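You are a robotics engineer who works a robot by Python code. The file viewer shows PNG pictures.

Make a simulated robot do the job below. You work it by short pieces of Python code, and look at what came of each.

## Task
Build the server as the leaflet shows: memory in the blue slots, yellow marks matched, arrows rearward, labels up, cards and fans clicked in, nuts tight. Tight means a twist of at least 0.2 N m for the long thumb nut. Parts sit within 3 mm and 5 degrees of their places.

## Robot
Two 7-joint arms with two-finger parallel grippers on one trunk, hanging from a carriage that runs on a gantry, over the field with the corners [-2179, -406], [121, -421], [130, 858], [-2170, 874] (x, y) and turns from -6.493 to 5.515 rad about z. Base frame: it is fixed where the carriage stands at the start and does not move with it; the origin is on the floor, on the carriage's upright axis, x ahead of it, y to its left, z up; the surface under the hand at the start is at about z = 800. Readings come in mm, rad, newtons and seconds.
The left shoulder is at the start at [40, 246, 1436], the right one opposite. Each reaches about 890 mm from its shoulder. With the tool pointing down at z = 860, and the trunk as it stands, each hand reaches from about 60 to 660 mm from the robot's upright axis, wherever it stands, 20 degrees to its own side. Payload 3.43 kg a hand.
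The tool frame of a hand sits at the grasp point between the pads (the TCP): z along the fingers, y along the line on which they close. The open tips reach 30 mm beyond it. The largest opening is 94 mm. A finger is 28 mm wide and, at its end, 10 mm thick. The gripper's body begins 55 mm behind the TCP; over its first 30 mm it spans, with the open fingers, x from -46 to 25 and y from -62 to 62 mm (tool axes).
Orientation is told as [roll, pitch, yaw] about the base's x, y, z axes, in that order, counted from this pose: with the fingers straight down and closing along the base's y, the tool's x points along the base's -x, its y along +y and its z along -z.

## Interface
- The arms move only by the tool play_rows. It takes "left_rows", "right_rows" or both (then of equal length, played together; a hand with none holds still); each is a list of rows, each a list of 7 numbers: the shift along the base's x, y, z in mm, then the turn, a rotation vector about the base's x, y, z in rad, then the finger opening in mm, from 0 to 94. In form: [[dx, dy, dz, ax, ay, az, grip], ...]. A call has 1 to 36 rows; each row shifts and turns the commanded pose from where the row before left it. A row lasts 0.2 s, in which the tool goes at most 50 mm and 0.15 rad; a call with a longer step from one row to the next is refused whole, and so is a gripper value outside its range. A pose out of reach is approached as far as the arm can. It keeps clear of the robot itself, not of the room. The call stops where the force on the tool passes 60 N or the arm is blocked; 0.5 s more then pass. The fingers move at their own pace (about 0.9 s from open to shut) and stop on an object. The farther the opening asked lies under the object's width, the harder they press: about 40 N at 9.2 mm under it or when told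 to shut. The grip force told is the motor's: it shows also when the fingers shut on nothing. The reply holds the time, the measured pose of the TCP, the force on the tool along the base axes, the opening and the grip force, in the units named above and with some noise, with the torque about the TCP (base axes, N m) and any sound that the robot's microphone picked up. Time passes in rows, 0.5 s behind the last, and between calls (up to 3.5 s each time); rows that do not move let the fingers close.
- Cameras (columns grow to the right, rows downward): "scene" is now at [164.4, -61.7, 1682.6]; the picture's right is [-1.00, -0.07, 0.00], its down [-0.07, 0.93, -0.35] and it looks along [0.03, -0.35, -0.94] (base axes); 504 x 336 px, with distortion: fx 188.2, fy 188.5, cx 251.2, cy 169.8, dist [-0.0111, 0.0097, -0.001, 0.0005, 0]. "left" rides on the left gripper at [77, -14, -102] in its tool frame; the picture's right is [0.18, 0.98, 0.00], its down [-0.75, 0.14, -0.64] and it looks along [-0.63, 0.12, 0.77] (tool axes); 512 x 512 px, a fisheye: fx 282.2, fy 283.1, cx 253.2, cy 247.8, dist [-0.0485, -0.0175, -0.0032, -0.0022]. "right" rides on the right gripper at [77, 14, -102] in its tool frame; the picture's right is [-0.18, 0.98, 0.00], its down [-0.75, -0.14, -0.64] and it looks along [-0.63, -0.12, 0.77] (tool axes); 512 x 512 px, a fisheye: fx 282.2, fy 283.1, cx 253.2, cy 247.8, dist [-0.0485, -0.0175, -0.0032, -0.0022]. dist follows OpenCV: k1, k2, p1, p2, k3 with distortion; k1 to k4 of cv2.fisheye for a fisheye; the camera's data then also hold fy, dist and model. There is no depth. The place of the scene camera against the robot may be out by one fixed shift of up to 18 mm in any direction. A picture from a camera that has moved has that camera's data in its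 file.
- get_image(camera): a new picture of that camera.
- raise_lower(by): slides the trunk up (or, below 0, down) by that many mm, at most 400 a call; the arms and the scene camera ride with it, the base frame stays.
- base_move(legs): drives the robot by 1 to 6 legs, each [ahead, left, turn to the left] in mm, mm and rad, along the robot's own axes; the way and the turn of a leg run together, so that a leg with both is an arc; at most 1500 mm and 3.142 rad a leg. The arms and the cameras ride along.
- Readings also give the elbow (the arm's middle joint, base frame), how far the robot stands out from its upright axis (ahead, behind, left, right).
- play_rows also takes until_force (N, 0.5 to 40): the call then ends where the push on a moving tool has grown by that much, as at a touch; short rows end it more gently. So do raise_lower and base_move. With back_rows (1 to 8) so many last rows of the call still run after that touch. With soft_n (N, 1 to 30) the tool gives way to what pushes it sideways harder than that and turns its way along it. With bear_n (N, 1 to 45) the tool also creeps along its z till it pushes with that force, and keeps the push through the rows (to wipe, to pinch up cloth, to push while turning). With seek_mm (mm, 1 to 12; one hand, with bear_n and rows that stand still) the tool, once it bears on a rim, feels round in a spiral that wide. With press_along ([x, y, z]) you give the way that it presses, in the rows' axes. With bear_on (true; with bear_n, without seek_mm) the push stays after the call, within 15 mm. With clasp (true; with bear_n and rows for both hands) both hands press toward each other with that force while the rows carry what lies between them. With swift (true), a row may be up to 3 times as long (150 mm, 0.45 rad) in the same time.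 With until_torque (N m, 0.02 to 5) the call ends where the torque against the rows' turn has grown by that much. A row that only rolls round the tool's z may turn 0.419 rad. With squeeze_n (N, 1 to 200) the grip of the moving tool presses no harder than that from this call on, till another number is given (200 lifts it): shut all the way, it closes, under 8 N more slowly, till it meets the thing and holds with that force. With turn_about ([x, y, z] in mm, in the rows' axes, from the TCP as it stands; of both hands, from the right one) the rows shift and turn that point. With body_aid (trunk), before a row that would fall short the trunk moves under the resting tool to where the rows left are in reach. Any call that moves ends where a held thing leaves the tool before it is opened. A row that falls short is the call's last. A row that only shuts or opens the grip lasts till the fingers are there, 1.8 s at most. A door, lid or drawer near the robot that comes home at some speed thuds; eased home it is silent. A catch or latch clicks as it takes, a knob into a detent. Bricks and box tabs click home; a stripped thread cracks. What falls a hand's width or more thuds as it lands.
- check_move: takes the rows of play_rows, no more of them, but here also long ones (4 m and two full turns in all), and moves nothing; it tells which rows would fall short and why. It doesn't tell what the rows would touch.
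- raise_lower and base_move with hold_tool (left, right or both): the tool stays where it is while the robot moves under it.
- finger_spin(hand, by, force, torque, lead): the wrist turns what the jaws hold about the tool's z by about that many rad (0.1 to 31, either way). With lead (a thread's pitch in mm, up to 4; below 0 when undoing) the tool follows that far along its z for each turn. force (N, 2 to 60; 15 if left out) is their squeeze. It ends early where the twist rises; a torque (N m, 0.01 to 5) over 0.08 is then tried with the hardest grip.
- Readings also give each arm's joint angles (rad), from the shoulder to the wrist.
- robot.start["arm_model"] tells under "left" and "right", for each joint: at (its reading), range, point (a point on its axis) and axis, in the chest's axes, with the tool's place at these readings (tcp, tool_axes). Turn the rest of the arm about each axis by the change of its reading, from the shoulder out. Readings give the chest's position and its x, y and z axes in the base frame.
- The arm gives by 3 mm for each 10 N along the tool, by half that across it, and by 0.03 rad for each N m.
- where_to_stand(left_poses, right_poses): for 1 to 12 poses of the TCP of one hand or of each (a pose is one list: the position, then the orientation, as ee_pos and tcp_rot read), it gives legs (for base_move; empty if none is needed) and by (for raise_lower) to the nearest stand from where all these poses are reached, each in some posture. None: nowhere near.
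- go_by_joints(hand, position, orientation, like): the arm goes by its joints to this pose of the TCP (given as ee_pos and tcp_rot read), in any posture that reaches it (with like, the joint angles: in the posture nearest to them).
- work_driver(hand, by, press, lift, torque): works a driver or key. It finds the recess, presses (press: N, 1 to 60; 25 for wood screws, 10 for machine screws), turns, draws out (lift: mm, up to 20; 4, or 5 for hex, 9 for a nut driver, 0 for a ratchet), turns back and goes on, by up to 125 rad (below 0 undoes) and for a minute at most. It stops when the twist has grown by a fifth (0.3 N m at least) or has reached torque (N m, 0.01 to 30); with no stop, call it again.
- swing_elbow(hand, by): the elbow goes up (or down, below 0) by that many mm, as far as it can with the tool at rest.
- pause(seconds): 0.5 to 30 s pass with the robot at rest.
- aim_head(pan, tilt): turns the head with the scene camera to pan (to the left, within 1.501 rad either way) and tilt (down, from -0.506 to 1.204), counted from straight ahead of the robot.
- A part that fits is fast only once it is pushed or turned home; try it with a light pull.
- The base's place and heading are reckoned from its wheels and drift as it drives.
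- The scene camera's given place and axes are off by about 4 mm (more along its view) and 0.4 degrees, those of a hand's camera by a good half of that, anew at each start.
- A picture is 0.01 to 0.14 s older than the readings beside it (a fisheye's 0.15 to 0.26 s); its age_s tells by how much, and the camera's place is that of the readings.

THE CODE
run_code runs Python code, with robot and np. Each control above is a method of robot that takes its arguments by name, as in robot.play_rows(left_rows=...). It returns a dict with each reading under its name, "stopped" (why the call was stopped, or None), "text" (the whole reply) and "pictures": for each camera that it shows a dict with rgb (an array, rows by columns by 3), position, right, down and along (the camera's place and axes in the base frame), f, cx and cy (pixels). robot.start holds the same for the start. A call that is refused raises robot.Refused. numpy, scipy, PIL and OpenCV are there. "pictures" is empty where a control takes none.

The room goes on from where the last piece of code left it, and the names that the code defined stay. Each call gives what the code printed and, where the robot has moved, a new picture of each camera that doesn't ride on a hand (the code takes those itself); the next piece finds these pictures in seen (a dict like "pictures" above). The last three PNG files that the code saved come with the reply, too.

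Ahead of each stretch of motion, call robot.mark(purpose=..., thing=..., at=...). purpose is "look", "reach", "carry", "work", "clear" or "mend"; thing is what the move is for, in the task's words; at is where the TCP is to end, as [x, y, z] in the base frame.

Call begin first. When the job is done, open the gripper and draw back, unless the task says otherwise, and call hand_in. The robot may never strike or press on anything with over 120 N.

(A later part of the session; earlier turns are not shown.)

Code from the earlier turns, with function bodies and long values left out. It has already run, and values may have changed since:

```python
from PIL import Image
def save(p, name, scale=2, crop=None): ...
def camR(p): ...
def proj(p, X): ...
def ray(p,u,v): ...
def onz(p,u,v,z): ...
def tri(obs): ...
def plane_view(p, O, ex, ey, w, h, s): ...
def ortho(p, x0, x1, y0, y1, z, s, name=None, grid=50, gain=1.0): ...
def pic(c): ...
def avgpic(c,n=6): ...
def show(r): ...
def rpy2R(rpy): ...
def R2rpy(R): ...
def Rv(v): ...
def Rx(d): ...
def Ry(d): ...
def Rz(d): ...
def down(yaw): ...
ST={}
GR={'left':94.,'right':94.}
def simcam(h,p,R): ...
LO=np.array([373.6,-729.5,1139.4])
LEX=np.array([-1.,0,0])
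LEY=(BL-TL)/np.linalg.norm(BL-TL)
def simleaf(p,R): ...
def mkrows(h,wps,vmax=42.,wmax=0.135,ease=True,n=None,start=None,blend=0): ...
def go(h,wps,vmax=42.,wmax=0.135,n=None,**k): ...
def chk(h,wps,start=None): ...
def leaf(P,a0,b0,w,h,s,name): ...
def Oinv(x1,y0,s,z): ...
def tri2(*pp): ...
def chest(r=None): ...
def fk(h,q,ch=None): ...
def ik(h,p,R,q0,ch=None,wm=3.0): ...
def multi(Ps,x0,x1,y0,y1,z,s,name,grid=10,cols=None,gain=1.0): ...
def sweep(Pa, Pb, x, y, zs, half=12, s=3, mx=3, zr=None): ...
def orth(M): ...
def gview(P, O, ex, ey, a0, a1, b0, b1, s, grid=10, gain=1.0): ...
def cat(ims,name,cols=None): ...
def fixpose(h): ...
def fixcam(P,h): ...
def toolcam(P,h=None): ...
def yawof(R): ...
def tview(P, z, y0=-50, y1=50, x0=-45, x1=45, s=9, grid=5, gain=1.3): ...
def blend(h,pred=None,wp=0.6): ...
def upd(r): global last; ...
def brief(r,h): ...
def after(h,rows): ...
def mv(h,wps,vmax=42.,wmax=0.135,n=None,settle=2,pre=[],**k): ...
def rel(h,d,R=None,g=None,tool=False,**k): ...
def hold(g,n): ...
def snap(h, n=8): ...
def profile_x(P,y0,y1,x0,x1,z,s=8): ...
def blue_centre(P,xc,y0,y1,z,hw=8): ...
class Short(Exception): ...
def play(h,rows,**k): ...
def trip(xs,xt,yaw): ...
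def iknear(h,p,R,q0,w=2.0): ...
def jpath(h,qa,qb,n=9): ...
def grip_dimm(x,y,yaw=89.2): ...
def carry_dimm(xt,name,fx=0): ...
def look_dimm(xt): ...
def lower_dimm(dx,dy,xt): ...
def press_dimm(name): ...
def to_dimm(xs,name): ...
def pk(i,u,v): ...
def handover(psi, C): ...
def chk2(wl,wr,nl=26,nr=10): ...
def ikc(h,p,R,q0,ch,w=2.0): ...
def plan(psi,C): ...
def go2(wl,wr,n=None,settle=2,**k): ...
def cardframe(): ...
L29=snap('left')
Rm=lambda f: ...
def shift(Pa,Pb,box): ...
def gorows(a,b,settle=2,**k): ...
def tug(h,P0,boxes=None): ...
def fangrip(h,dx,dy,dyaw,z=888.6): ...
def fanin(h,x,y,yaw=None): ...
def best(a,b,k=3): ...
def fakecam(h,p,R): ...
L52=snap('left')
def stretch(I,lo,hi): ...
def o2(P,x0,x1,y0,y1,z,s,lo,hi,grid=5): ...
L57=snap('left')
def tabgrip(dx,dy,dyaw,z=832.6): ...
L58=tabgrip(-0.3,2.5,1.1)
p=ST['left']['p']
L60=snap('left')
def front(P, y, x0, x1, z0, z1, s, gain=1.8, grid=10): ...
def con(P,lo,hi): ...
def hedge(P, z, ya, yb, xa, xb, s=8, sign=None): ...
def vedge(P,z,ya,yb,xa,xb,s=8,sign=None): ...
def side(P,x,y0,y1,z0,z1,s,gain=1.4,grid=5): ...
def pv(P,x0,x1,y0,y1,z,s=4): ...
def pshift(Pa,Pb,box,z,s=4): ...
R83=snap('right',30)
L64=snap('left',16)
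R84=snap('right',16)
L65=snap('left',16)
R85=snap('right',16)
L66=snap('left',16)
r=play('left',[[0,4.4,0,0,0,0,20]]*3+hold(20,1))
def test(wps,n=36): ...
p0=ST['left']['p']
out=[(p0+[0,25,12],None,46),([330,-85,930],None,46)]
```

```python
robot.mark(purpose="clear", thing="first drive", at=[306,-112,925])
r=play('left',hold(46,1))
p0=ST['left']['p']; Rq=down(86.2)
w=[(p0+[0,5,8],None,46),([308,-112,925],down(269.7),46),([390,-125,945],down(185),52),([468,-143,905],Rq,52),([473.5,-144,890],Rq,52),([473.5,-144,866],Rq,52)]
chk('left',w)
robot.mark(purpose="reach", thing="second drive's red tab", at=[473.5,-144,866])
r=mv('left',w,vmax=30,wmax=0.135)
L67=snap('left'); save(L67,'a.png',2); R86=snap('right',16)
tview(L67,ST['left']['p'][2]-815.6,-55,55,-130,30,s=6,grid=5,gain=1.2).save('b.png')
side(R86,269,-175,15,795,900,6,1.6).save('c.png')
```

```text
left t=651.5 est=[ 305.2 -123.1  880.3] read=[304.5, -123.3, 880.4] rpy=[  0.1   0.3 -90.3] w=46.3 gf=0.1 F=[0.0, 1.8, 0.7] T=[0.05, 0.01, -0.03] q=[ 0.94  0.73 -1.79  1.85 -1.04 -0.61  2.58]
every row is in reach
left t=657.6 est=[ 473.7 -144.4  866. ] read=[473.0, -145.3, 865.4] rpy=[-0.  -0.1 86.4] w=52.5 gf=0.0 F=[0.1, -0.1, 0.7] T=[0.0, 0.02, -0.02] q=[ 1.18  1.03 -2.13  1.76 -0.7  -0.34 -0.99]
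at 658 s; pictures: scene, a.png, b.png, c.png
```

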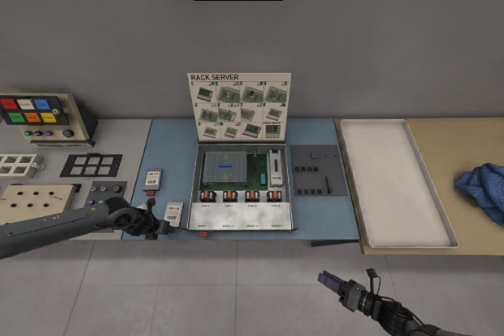

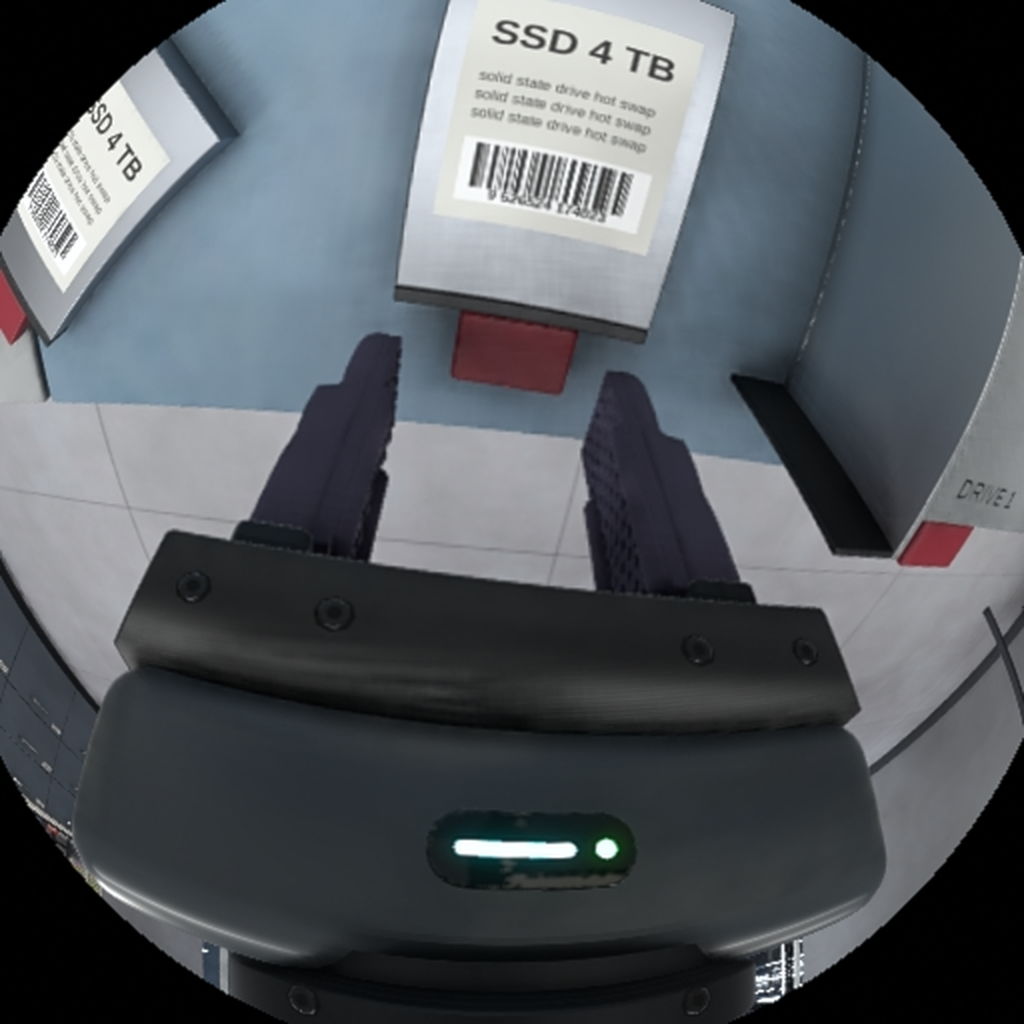

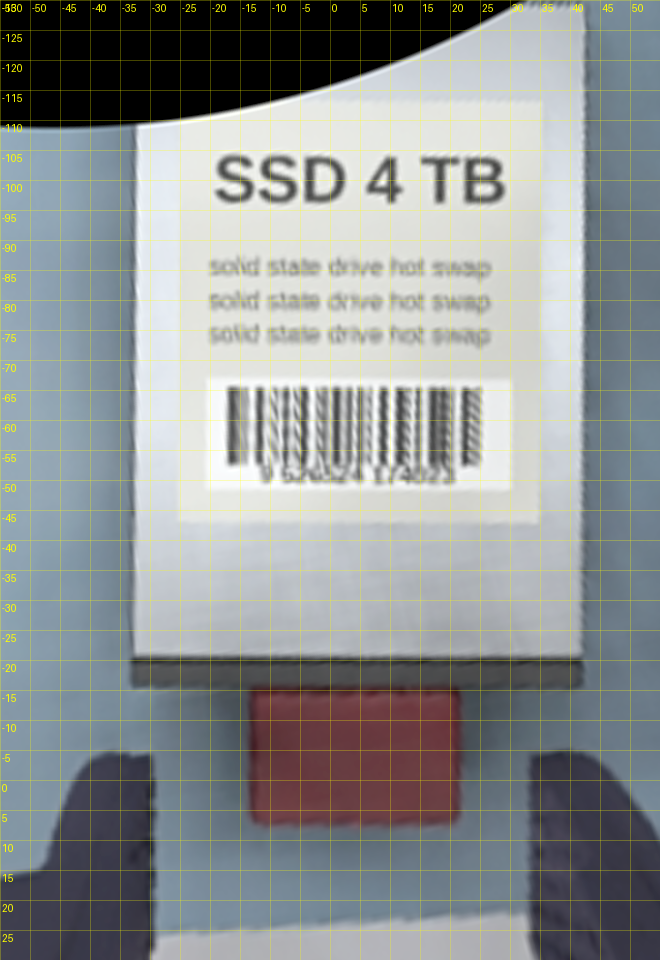

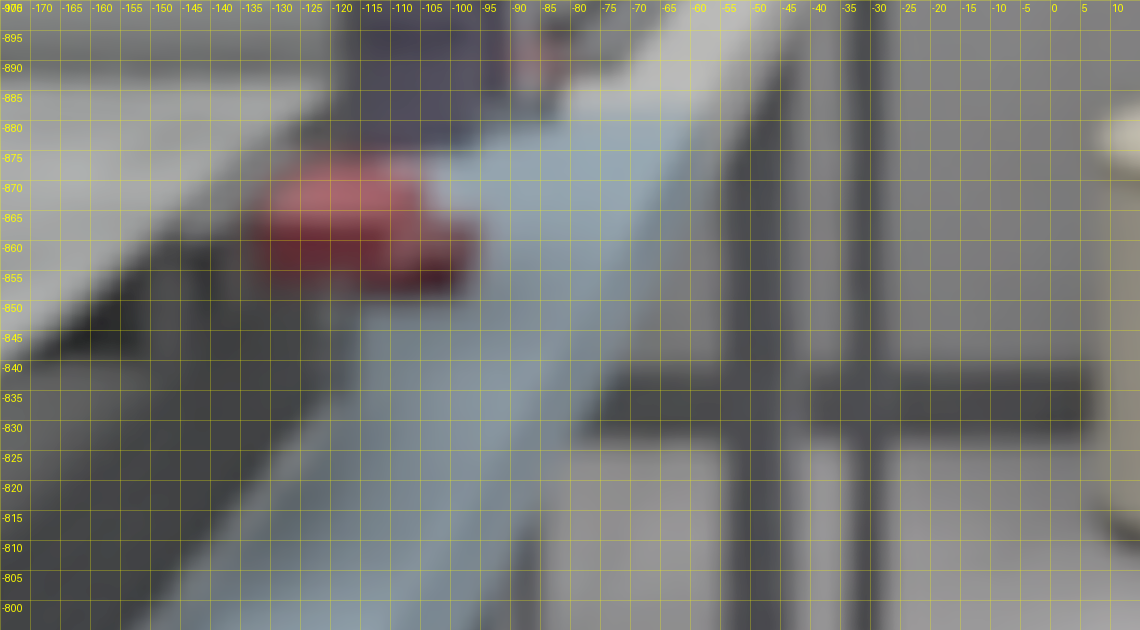

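```python
L68=tabgrip(-0.2,4.5,-0.25)
zp=ST['left']['p'][2]; assert 33<ST['left']['w']<37
def dmeas(P):
    z=16.8
    return [tuple(float(v) for v in e) for e in (vedge(P,z,-41,-34,-105,-25),vedge(P,z,34,41,-105,-25),hedge(P,z,-30,30,-24,-18.5,sign=-1))]
print(dmeas(L68))
robot.mark(purpose="carry", thing="second drive to bay DRIVE 2", at=[204.5,-55,910])
p=ST['left']['p']; Rj=down(89.8)
w=[([p[0],p[1],860],None,20),([p[0]-3,p[1]+8,915],None,20),([430,-115,940],Rj,20),([310,-75,938],Rj,20),([215,-57,918],Rj,20),([204.5,-55,910],Rj,20)]
chk('left',w)
r=mv('left',w,vmax=30)
L69=snap('left',16); save(L69,'a.png',2); print(dmeas(L69))
multi([L69],50,380,-190,-100,867.7,4.6,'b.png',grid=5,gain=1.0)
```

```text
left t=658.7 est=[ 470.9 -146.9  844.7] read=[469.7, -146.2, 844.8] rpy=[-0.1  0.4 86.4] w=45.7 gf=0.1 F=[-0.6, 6.9, 38.1] T=[-0.3, -0.08, 0.07] q=[ 1.12  0.98 -2.13  1.7  -0.65 -0.35 -1.  ]
left t=659.8 est=[ 469.3 -147.   844.5] read=[467.9, -146.7, 844.6] rpy=[-0.1  0.8 86.4] w=19.8 gf=0.1 F=[1.2, 0.3, 0.9] T=[-0.05, -0.08, 0.0] q=[ 1.12  0.99 -2.13  1.7  -0.65 -0.36 -1.01]
   >> stops so far: 1, the hardest at 97 N | stopped in row 1 (left hand): the force on the tool passed its limit at 97 N (the readings are from after the stop); the commanded pose is now the measured one
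Traceback (most recent call last):
  File "code173", line 1, in <module>
    L68=tabgrip(-0.2,4.5,-0.25)
  File "code158", line 5, in tabgrip
    r=play(h,hold(20,2))
  File "code71", line 7, in play
    if r['stopped'] and not any(x in k for x in ('until_force','until_torque','seek_mm')): raise Short(r['stopped'])
                                                                                           ^^^^^^^^^^^^^^^^^^^^^^^^^
Short: stopped in row 1 (left hand): the force on the tool passed its limit at 97 N (the readings are from after the stop); the commanded pose is now the measured one
at 660 s; hardest force stop 97 N; pictures: scene
```

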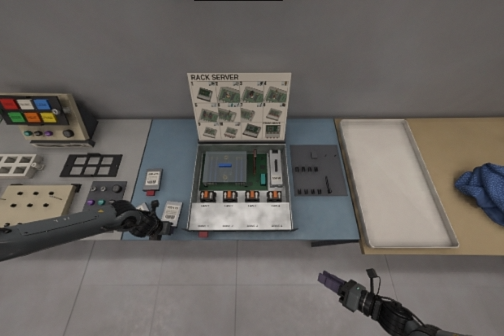

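```python
L68=snap('left',16); save(L68,'a.png',2)
cat([tview(L68,ST['left']['p'][2]-815.6,-55,55,-115,30,s=6,grid=5,gain=1.2),ortho(L68,415,530,-270,-125,815.6,6,None,5,1.2)],'b.png')
ortho(L67,415,530,-270,-125,815.6,6,'c.png',5,1.2)
print(last['text'])
```

```text
clock: 659.8
left_ee_pos: [467.9, -146.7, 844.6]
left_tcp_rot: [-0.001, 0.012, 1.508]
left_wrist_force: [1.2, 0.3, 0.9]
left_mean force: [-0.58, 7.0, 38.0]
left_wrist_torque: [-0.05, -0.08, 0.0]
left_grip_width: 19.8
left_gripper_force: 0.1
left_joint angles: [1.122, 0.988, -2.126, 1.703, -0.646, -0.356, -1.007]
left_elbow: [631.0, -45.7, 1330.2]
right_ee_pos: [-167.7, 37.0, 909.3]
right_tcp_rot: [-0.891, 0.421, 1.317]
right_wrist_force: [0.8, 0.1, 0.0]
right_mean force: [-0.11, 0.14, 0.13]
right_wrist_torque: [-0.03, 0.02, 0.02]
right_grip_width: 26.1
right_gripper_force: 0.0
right_joint angles: [0.456, 1.333, -2.159, 1.909, 0.658, 0.269, -1.55]
right_elbow: [-451.3, 113.8, 1330.1]
left joints allow a turn about the tool's z of: [2.094, -4.189]
trunk travel left (down, up): [-588.0, 193.0]
robot x, y, heading: [117.7, 177.9, -1.575]
stands out: [426.0, 94.0, 595.0, 643.0]
chest position: [118.1, 179.3, 1434.6]
chest axes: [[-0.0091, -1.0, 0.0002], [1.0, -0.0091, 0.0001], [-0.0001, 0.0002, 1.0]]
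head pan, tilt: [0.0, 1.15]
stops so far: 1, the hardest at 97 N
stopped in row 1 (left hand): the force on the tool passed its limit at 97 N (the readings are from after the stop); the commanded pose is now the measured one
at 660 s; pictures: a.png, b.png, c.png
```

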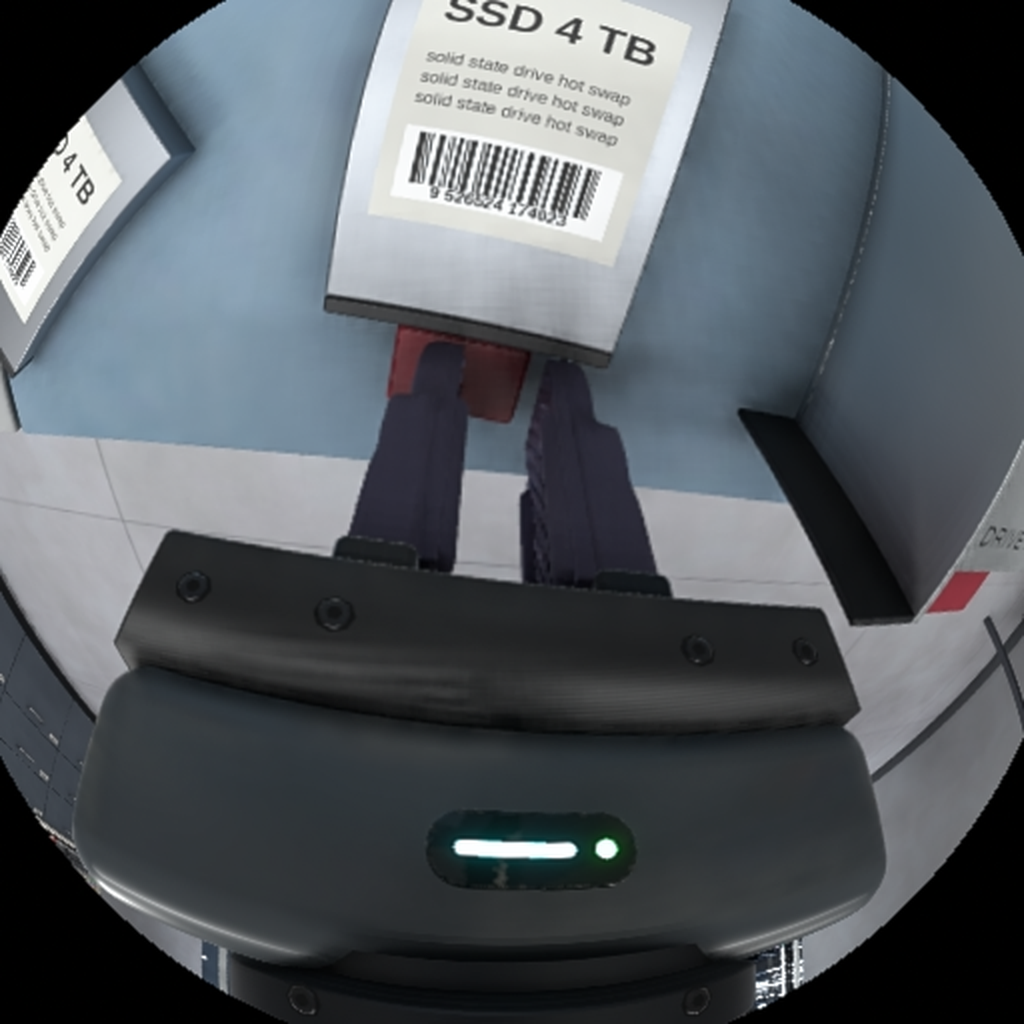

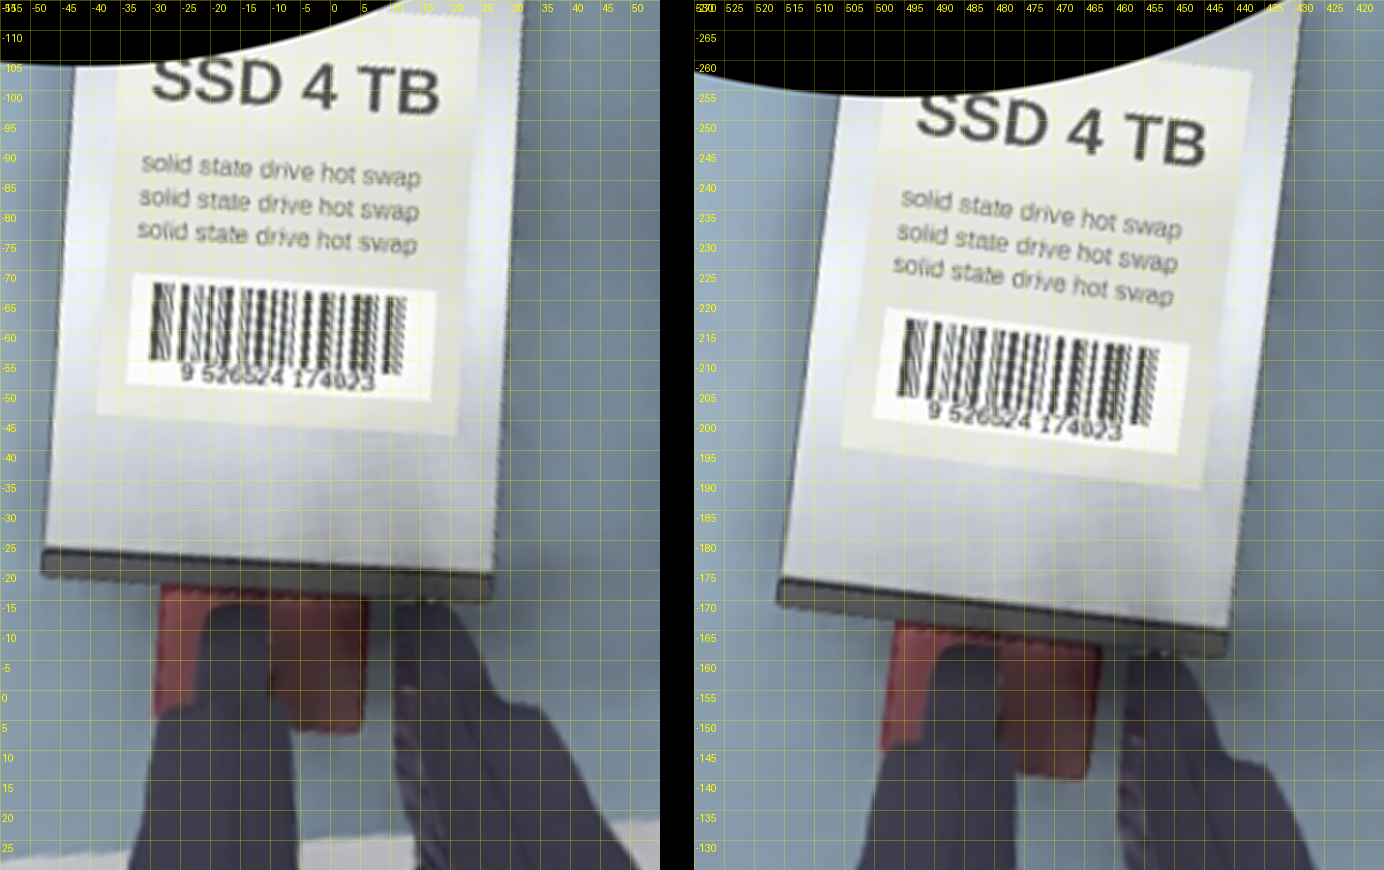

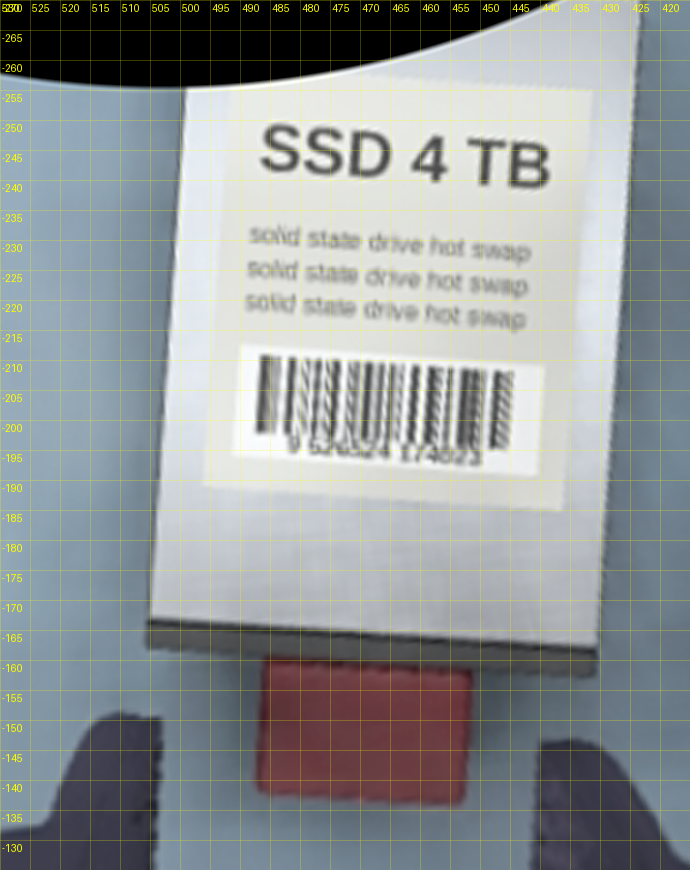

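```python
robot.mark(purpose="mend", thing="second drive's red tab", at=[481.1,-147.3,853])
p=ST['left']['p']
r=play('left',[[0,1.5,4,0,0,0,20],[0,0.5,4,0,0,0,20]])
r=mv('left',[([481.1,-147.3,853],down(83.0),50)],n=3,settle=4)
L68=snap('left',16)
tview(L68,ST['left']['p'][2]-815.6,-55,55,-110,30,s=6,grid=5,gain=1.2).save('b.png')
def dm(P,ztop=815.6,y0=0):
    z=P['tcp'][2]-ztop
    return [tuple(float(v) for v in e) for e in (vedge(P,z,y0-42,y0-33,-100,-28),vedge(P,z,y0+33,y0+42,-100,-28),hedge(P,z,y0-30,y0+30,-27,-18.5,sign=-1))]
print(dm(L68),dm(L67,y0=4.5))
```

```text
left t=660.9 est=[ 469.4 -145.   852.4] read=[468.6, -144.5, 851.9] rpy=[-0.1  0.7 86.5] w=19.5 gf=0.0 F=[1.5, 0.1, -0.8] T=[0.01, -0.02, 0.0] q=[ 1.13  1.   -2.12  1.73 -0.66 -0.36 -1.  ]
   >> stops so far: 1, the hardest at 97 N
left t=662.4 est=[ 480.7 -147.   853. ] read=[479.1, -146.4, 853.6] rpy=[-0.   0.2 83. ] w=49.5 gf=0.1 F=[-1.2, -0.5, -0.2] T=[0.02, 0.0, 0.0] q=[ 1.15  1.02 -2.13  1.72 -0.66 -0.34 -1.08]
   >> stops so far: 1, the hardest at 97 N
[(-38.17, -0.39, 0.06), (36.27, -0.43, 0.03), (-23.45, -0.52, 0.02)] [(-32.72, 0.24, 0.05), (41.55, 0.42, 0.03), (-20.66, 0.14, 0.03)]
at 662 s; pictures: scene, b.png
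```

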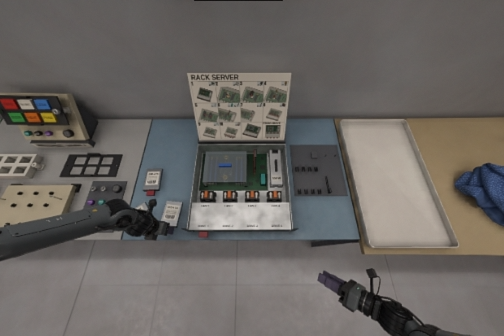

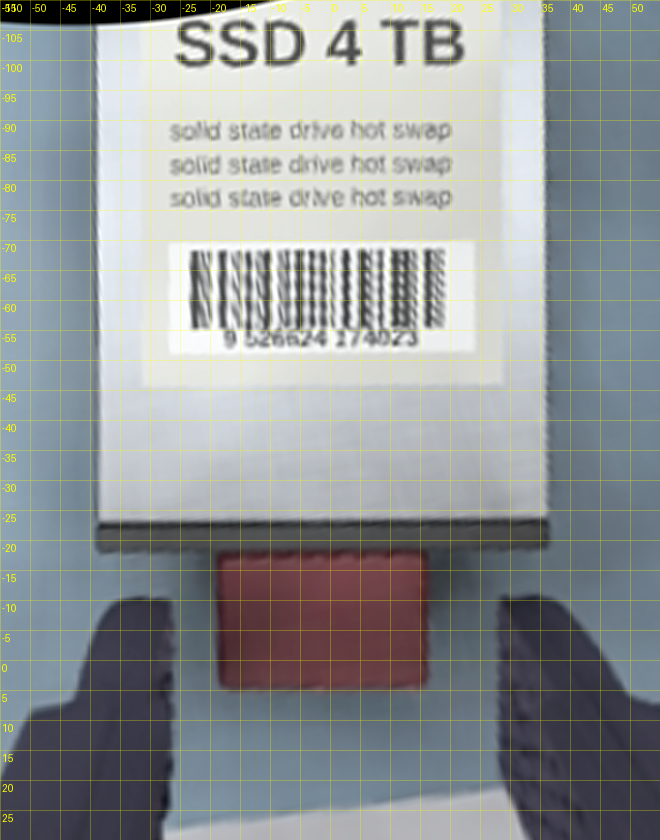

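```python
def tabgrip(dx,dy,dyaw,z=832.4):
    h='left'; g=GR[h]
    d=ST[h]['R']@np.array([dx,dy,0]); H=ST[h]['p'][2]-z; n=int(np.ceil(H/4.5)); rz=np.radians(dyaw)
    rows=[[float(d[0]/2*(i<2)),float(d[1]/2*(i<2)),float(-H/n),0,0,float(rz/2*(i<2)),g] for i in range(n)]
    r=play(h,rows,until_force=5)
    if r['stopped'] or abs(r['left_wrist_force'][2])>5 or ST[h]['p'][2]>z+2: raise Short('touched on the way down')
    r=play(h,hold(20,2))
    return snap(h,16)
robot.mark(purpose="reach", thing="second drive's red tab", at=[481.5,-148,832.4])
L69=tabgrip(0.8,-0.9,0.45)
zp=ST['left']['p'][2]; print(dm(L69)); save(L69,'a.png',2)
```

```text
left t=663.8 est=[ 481.4 -147.8  832.3] read=[480.1, -147.6, 831.8] rpy=[-0.1  0.2 83.5] w=49.5 gf=0.0 F=[-0.3, 0.2, -0.7] T=[0.01, 0.02, 0.01] q=[ 1.1   0.98 -2.13  1.64 -0.62 -0.32 -1.09]
   >> stops so far: 1, the hardest at 97 N
left t=665.0 est=[ 481.4 -147.7  832.2] read=[480.1, -147.6, 831.9] rpy=[-0.1  0.2 83.5] w=35.3 gf=40.0 F=[1.2, -0.4, 0.3] T=[0.04, -0.03, -0.03] q=[ 1.1   0.98 -2.13  1.64 -0.62 -0.32 -1.09]
   >> stops so far: 1, the hardest at 97 N
[(-37.1, 0.37, 0.06), (37.39, 0.32, 0.03), (-22.28, 0.23, 0.02)]
at 665 s; pictures: scene, a.png
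```

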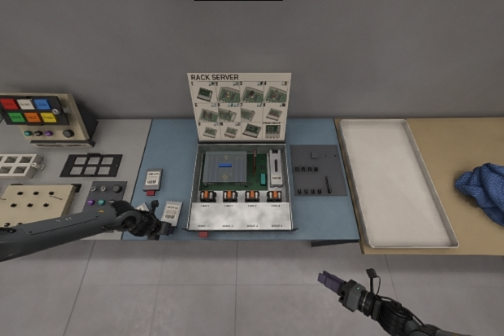

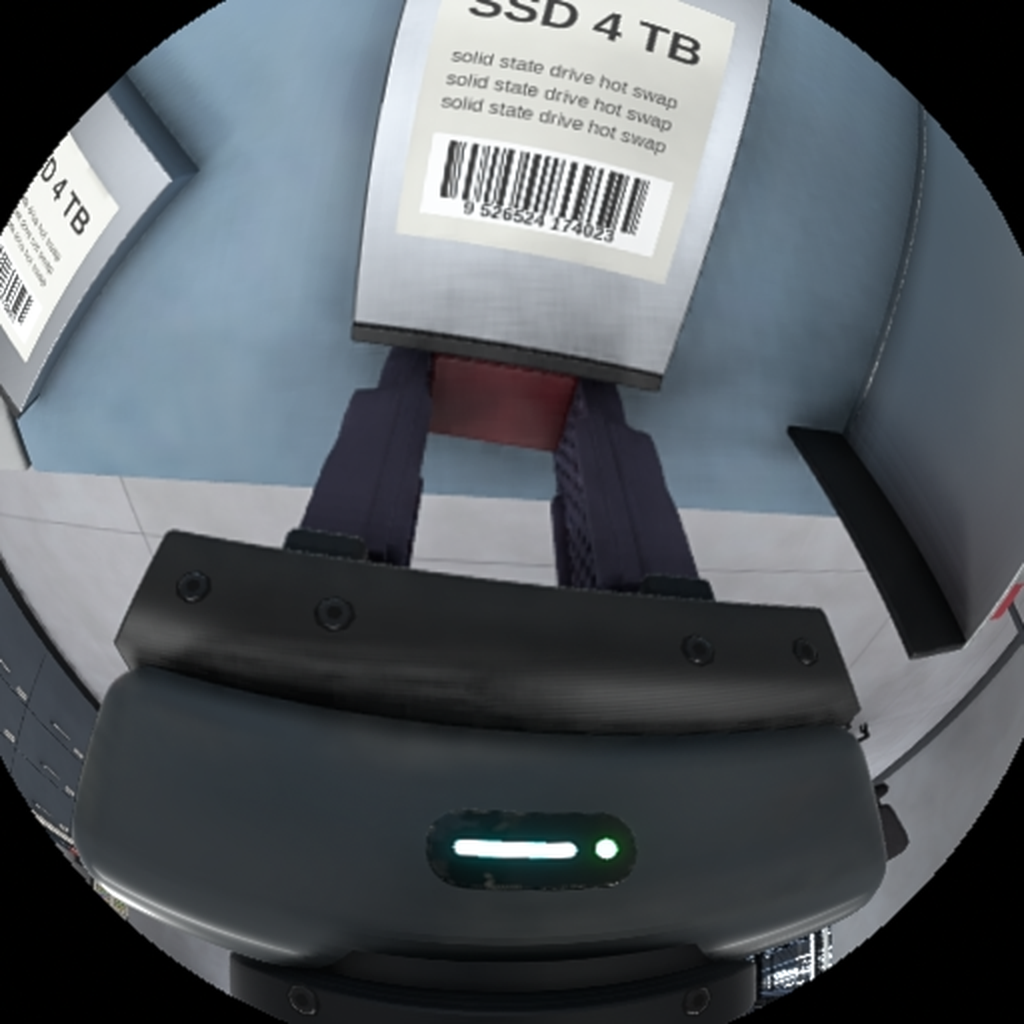

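```python
def carrydrive(bx,via=None):
    p=ST['left']['p'].copy(); Rp_=ST['left']['R'].copy()
    Rj=orth(0.5*Rz(90.15-yawof(Rp_)[2])@Rp_+0.5*down(90.15))
    w=[([p[0],p[1],860],None,20),([p[0]-3,p[1]+6,915],None,20)]+(via or [])+[([min(p[0]-50,430),-115,940],Rj,20),([310,-75,938],Rj,20),([bx+12,-57,917],Rj,20),([bx,-55,910],Rj,20)]
    r=chk('left',w); assert 'every row' in r['text']
    r=mv('left',w,vmax=32)
    return snap('left',16)
def dmt(P,z=16.6):
    return [tuple(float(v) for v in e) for e in (vedge(P,z,-42,-33,-100,-28),vedge(P,z,33,42,-100,-28),hedge(P,z,-30,30,-27,-18.5,sign=-1))]
robot.mark(purpose="carry", thing="second drive to bay DRIVE 2", at=[205,-55,910])
L70=carrydrive(205)
save(L70,'a.png',2); print(dmt(L69),dmt(L70),shift(L69,L70,(215,10,335,125)))
multi([L70],50,380,-190,-100,867.7,4.6,'b.png',grid=5,gain=1.0)
```

```text
every row is in reach
left t=668.1 est=[204.8 -55.3 910.6] read=[203.8, -55.0, 911.5] rpy=[-0.1 -0.  90.2] w=35.3 gf=39.8 F=[-0.2, -0.1, -2.6] T=[0.1, -0.01, -0.02] q=[ 1.09  0.39 -2.01  1.98 -1.16 -0.65 -0.  ]
   >> stops so far: 1, the hardest at 97 N
[(-37.1, 0.37, 0.06), (37.38, 0.32, 0.03), (-22.29, 0.23, 0.02)] [(-36.68, 0.13, 0.13), (36.86, 0.58, 0.12), (-22.23, 0.04, 0.04)] [-0.08  0.01]
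at 668 s; pictures: scene, a.png, b.png
```

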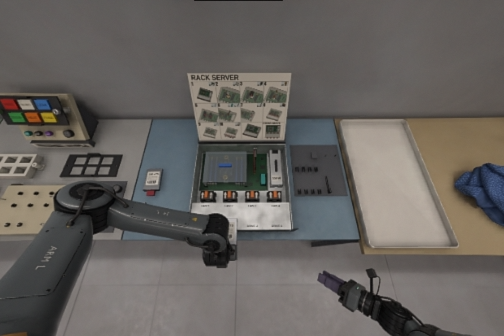

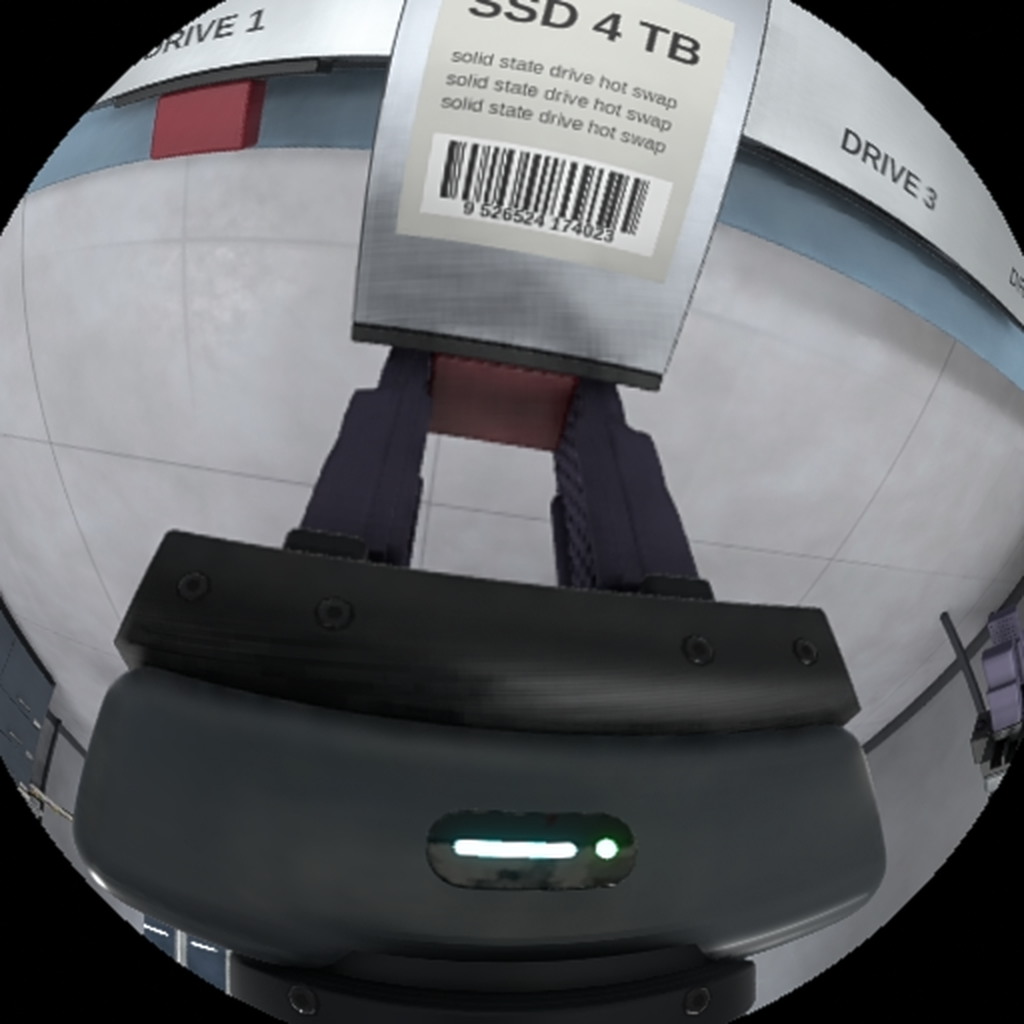

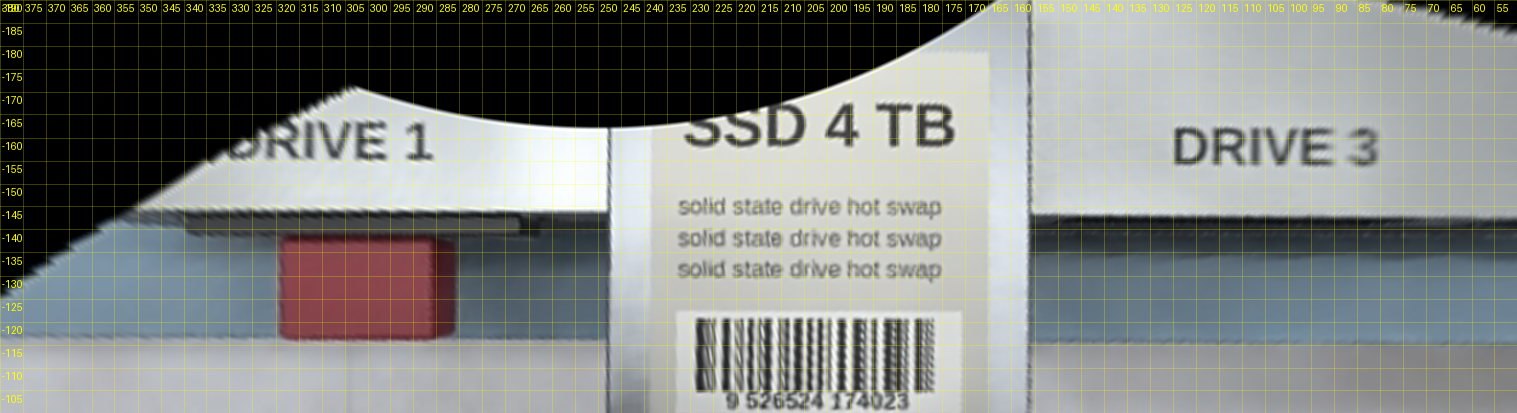

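```python
def hoverdrive(x,yaw,z,y=-7):
    R=Rz(yaw-yawof(ST['left']['R'])[2])@ST['left']['R']
    w=[([x,y-8,908],R,20),([x,y,902],R,20),([x,y,z],R,20)]
    r=chk('left',w); assert 'every row' in r['text']
    return mv('left',w,vmax=18)
robot.mark(purpose="carry", thing="second drive to bay DRIVE 2", at=[205.5,-7,880.7])
r=hoverdrive(205.5,90.0,880.7)
L71=snap('left',16); R87=snap('right',30); save(L71,'a.png',2)
side(R87,167.5,-175,15,820,900,7,1.6).save('b.png')
multi([L71,L70],50,380,-150,-95,800.5,4.6,'c.png',grid=5,gain=1.0,cols=1)
```

```text
every row is in reach
left t=669.6 est=[205.3  -7.  880.6] read=[203.4, -6.2, 880.8] rpy=[-0.1 -0.1 90.1] w=35.3 gf=40.2 F=[-0.2, -0.3, -2.3] T=[0.09, -0.02, 0.01] q=[ 0.99  0.37 -2.08  1.96 -1.09 -0.77 -0.01]
   >> stops so far: 1, the hardest at 97 N
at 670 s; pictures: scene, a.png, b.png, c.png
```

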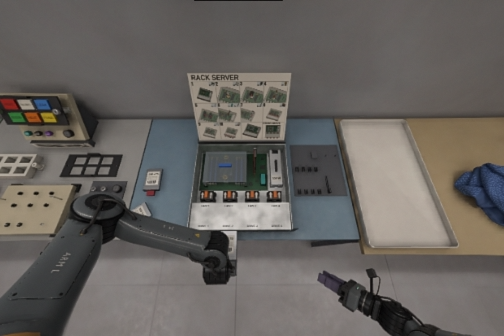

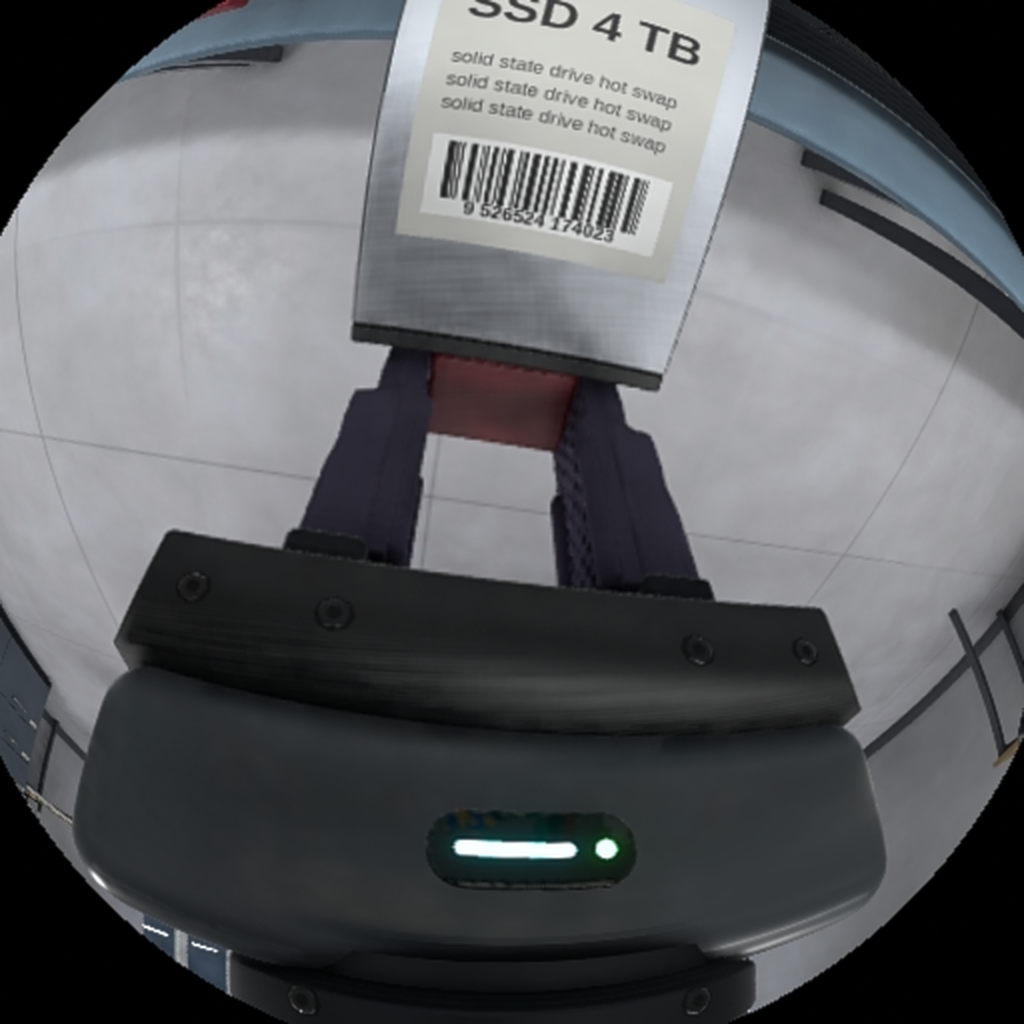

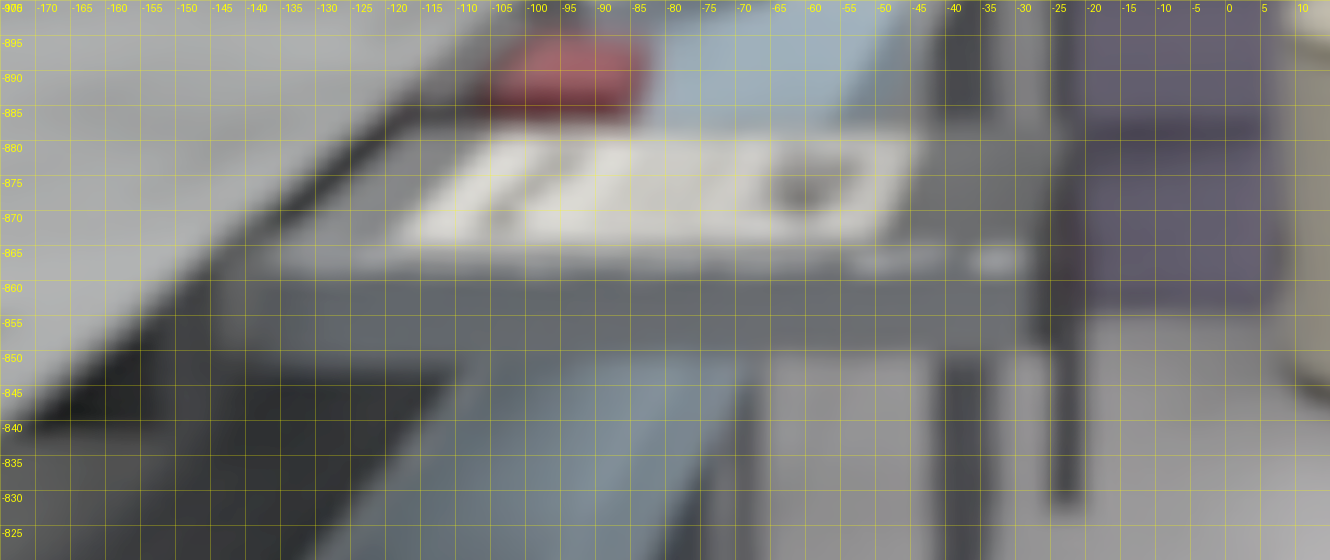

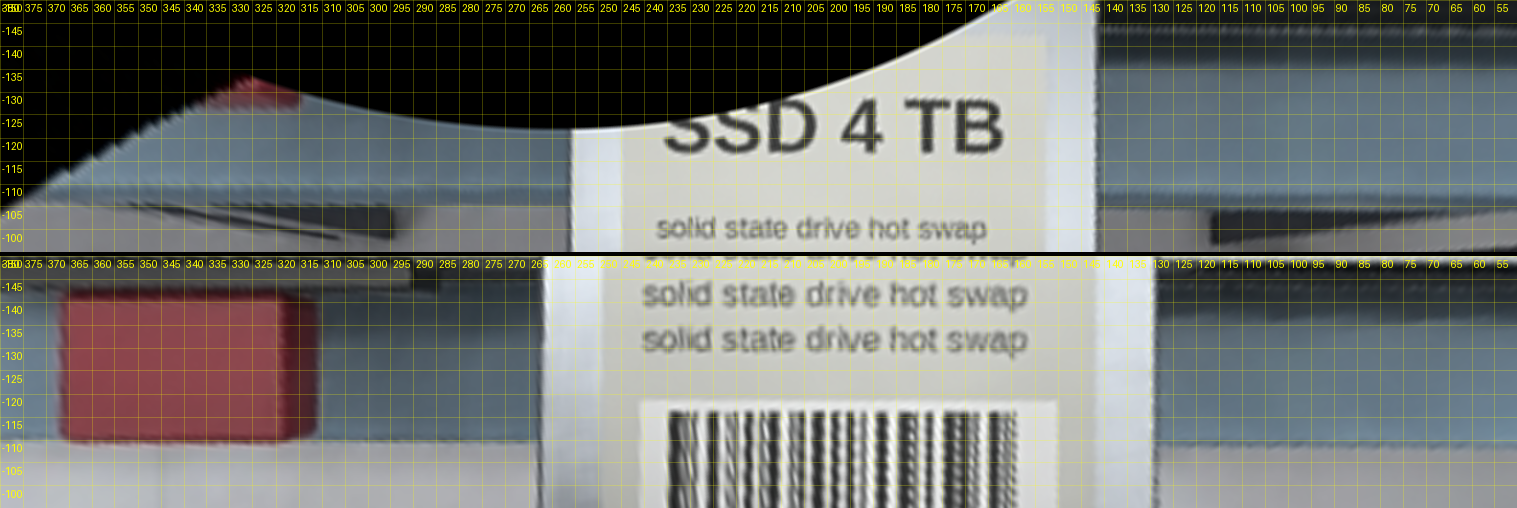

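```python
def slidein(dx=0.,dz=0.):
    rows=[[dx/2,-2.5,dz/2,0,0,0,20]]*2+[[0,-2.5,0,0,0,0,20]]*6+[[-0.025,-5,0,0,0,0,20]]*17+[[0,-2,0,0,0,0,20]]*10
    return play('left',rows,until_force=8)
robot.mark(purpose="work", thing="slide the second drive into bay DRIVE 2", at=[204.8,-121,880.6])
r=slidein(0.4)
L72=snap('left',16); save(L72,'a.png',2)
multi([L72],50,380,-190,-100,867.7,4.6,'b.png',grid=5,gain=1.0)
```

```text
left t=677.0 est=[ 205.5 -121.7  880.4] read=[205.0, -121.9, 880.8] rpy=[-0.  -0.2 89.9] w=35.3 gf=39.8 F=[0.6, 3.4, -2.6] T=[0.24, -0.02, 0.03] q=[ 1.1   0.39 -2.    1.76 -1.04 -0.53 -0.24]
   >> stops so far: 1, the hardest at 97 N | stopped in row 35 (left hand): the force on the tool changed by as much as was asked; the commanded pose now lies on the row's line, as far along as the tool got
at 677 s; pictures: scene, a.png, b.png
```

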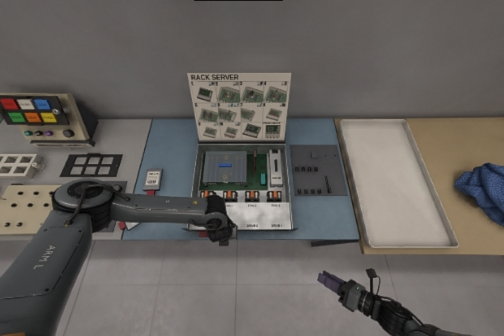

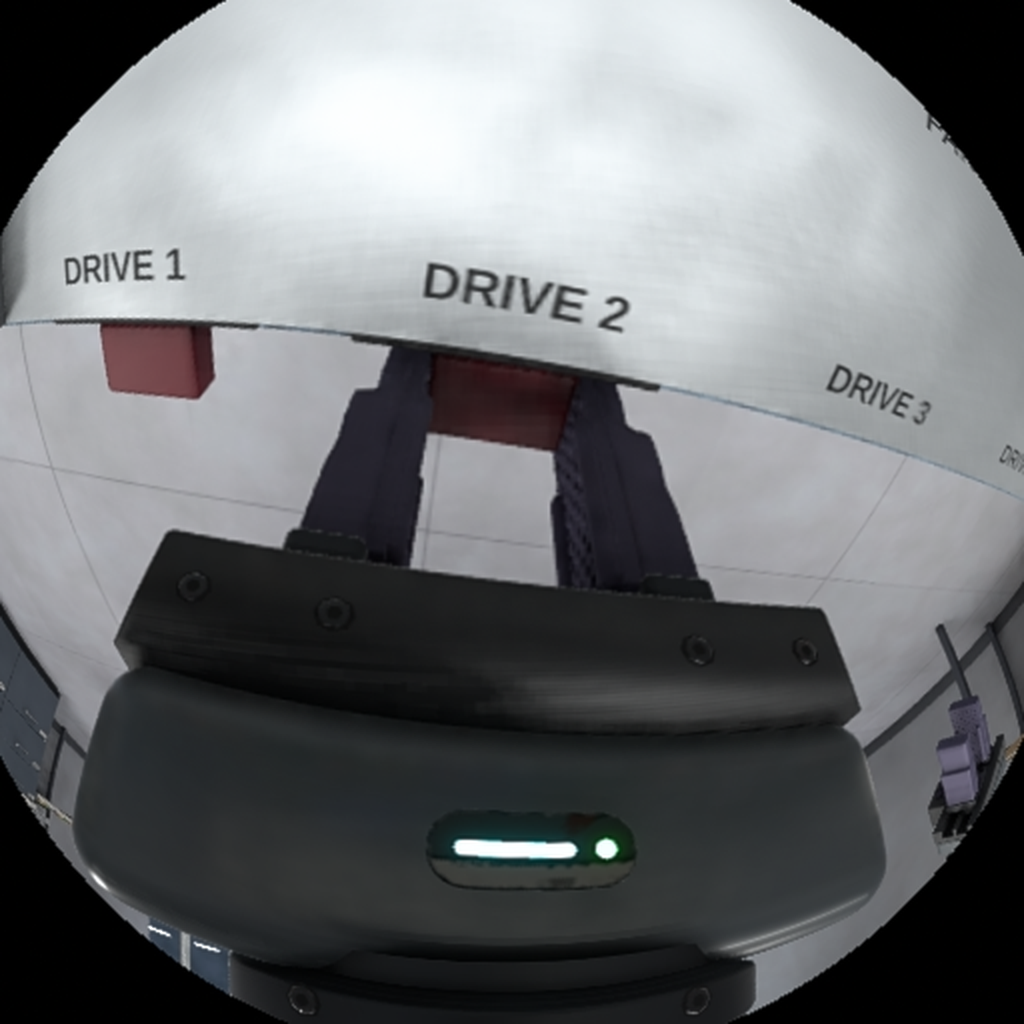

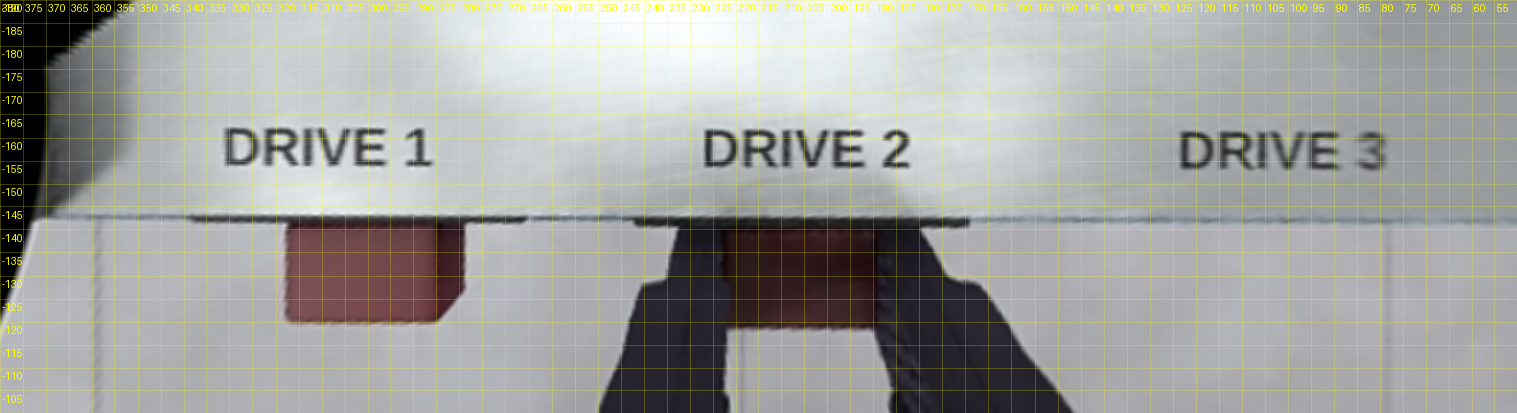

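```python
multi([L57,L58,L52,L60],540,650,-460,-295,815.6,3.4,'b.png',grid=10,gain=1.0)
Rq=down(91)
w3=[(ST['left']['p']+[0,3,8],None,46),([208,-118,925],None,46),([260,-135,945],None,46),([420,-220,945],Rq,52),([585,-312,900],Rq,52),([592,-315,885],Rq,52),([592,-315,855],Rq,52)]
r=chk('left',w3+[([592,-315,832],Rq,52)])
```

```text
every row is in reach
at 677 s; pictures: scene, b.png
```

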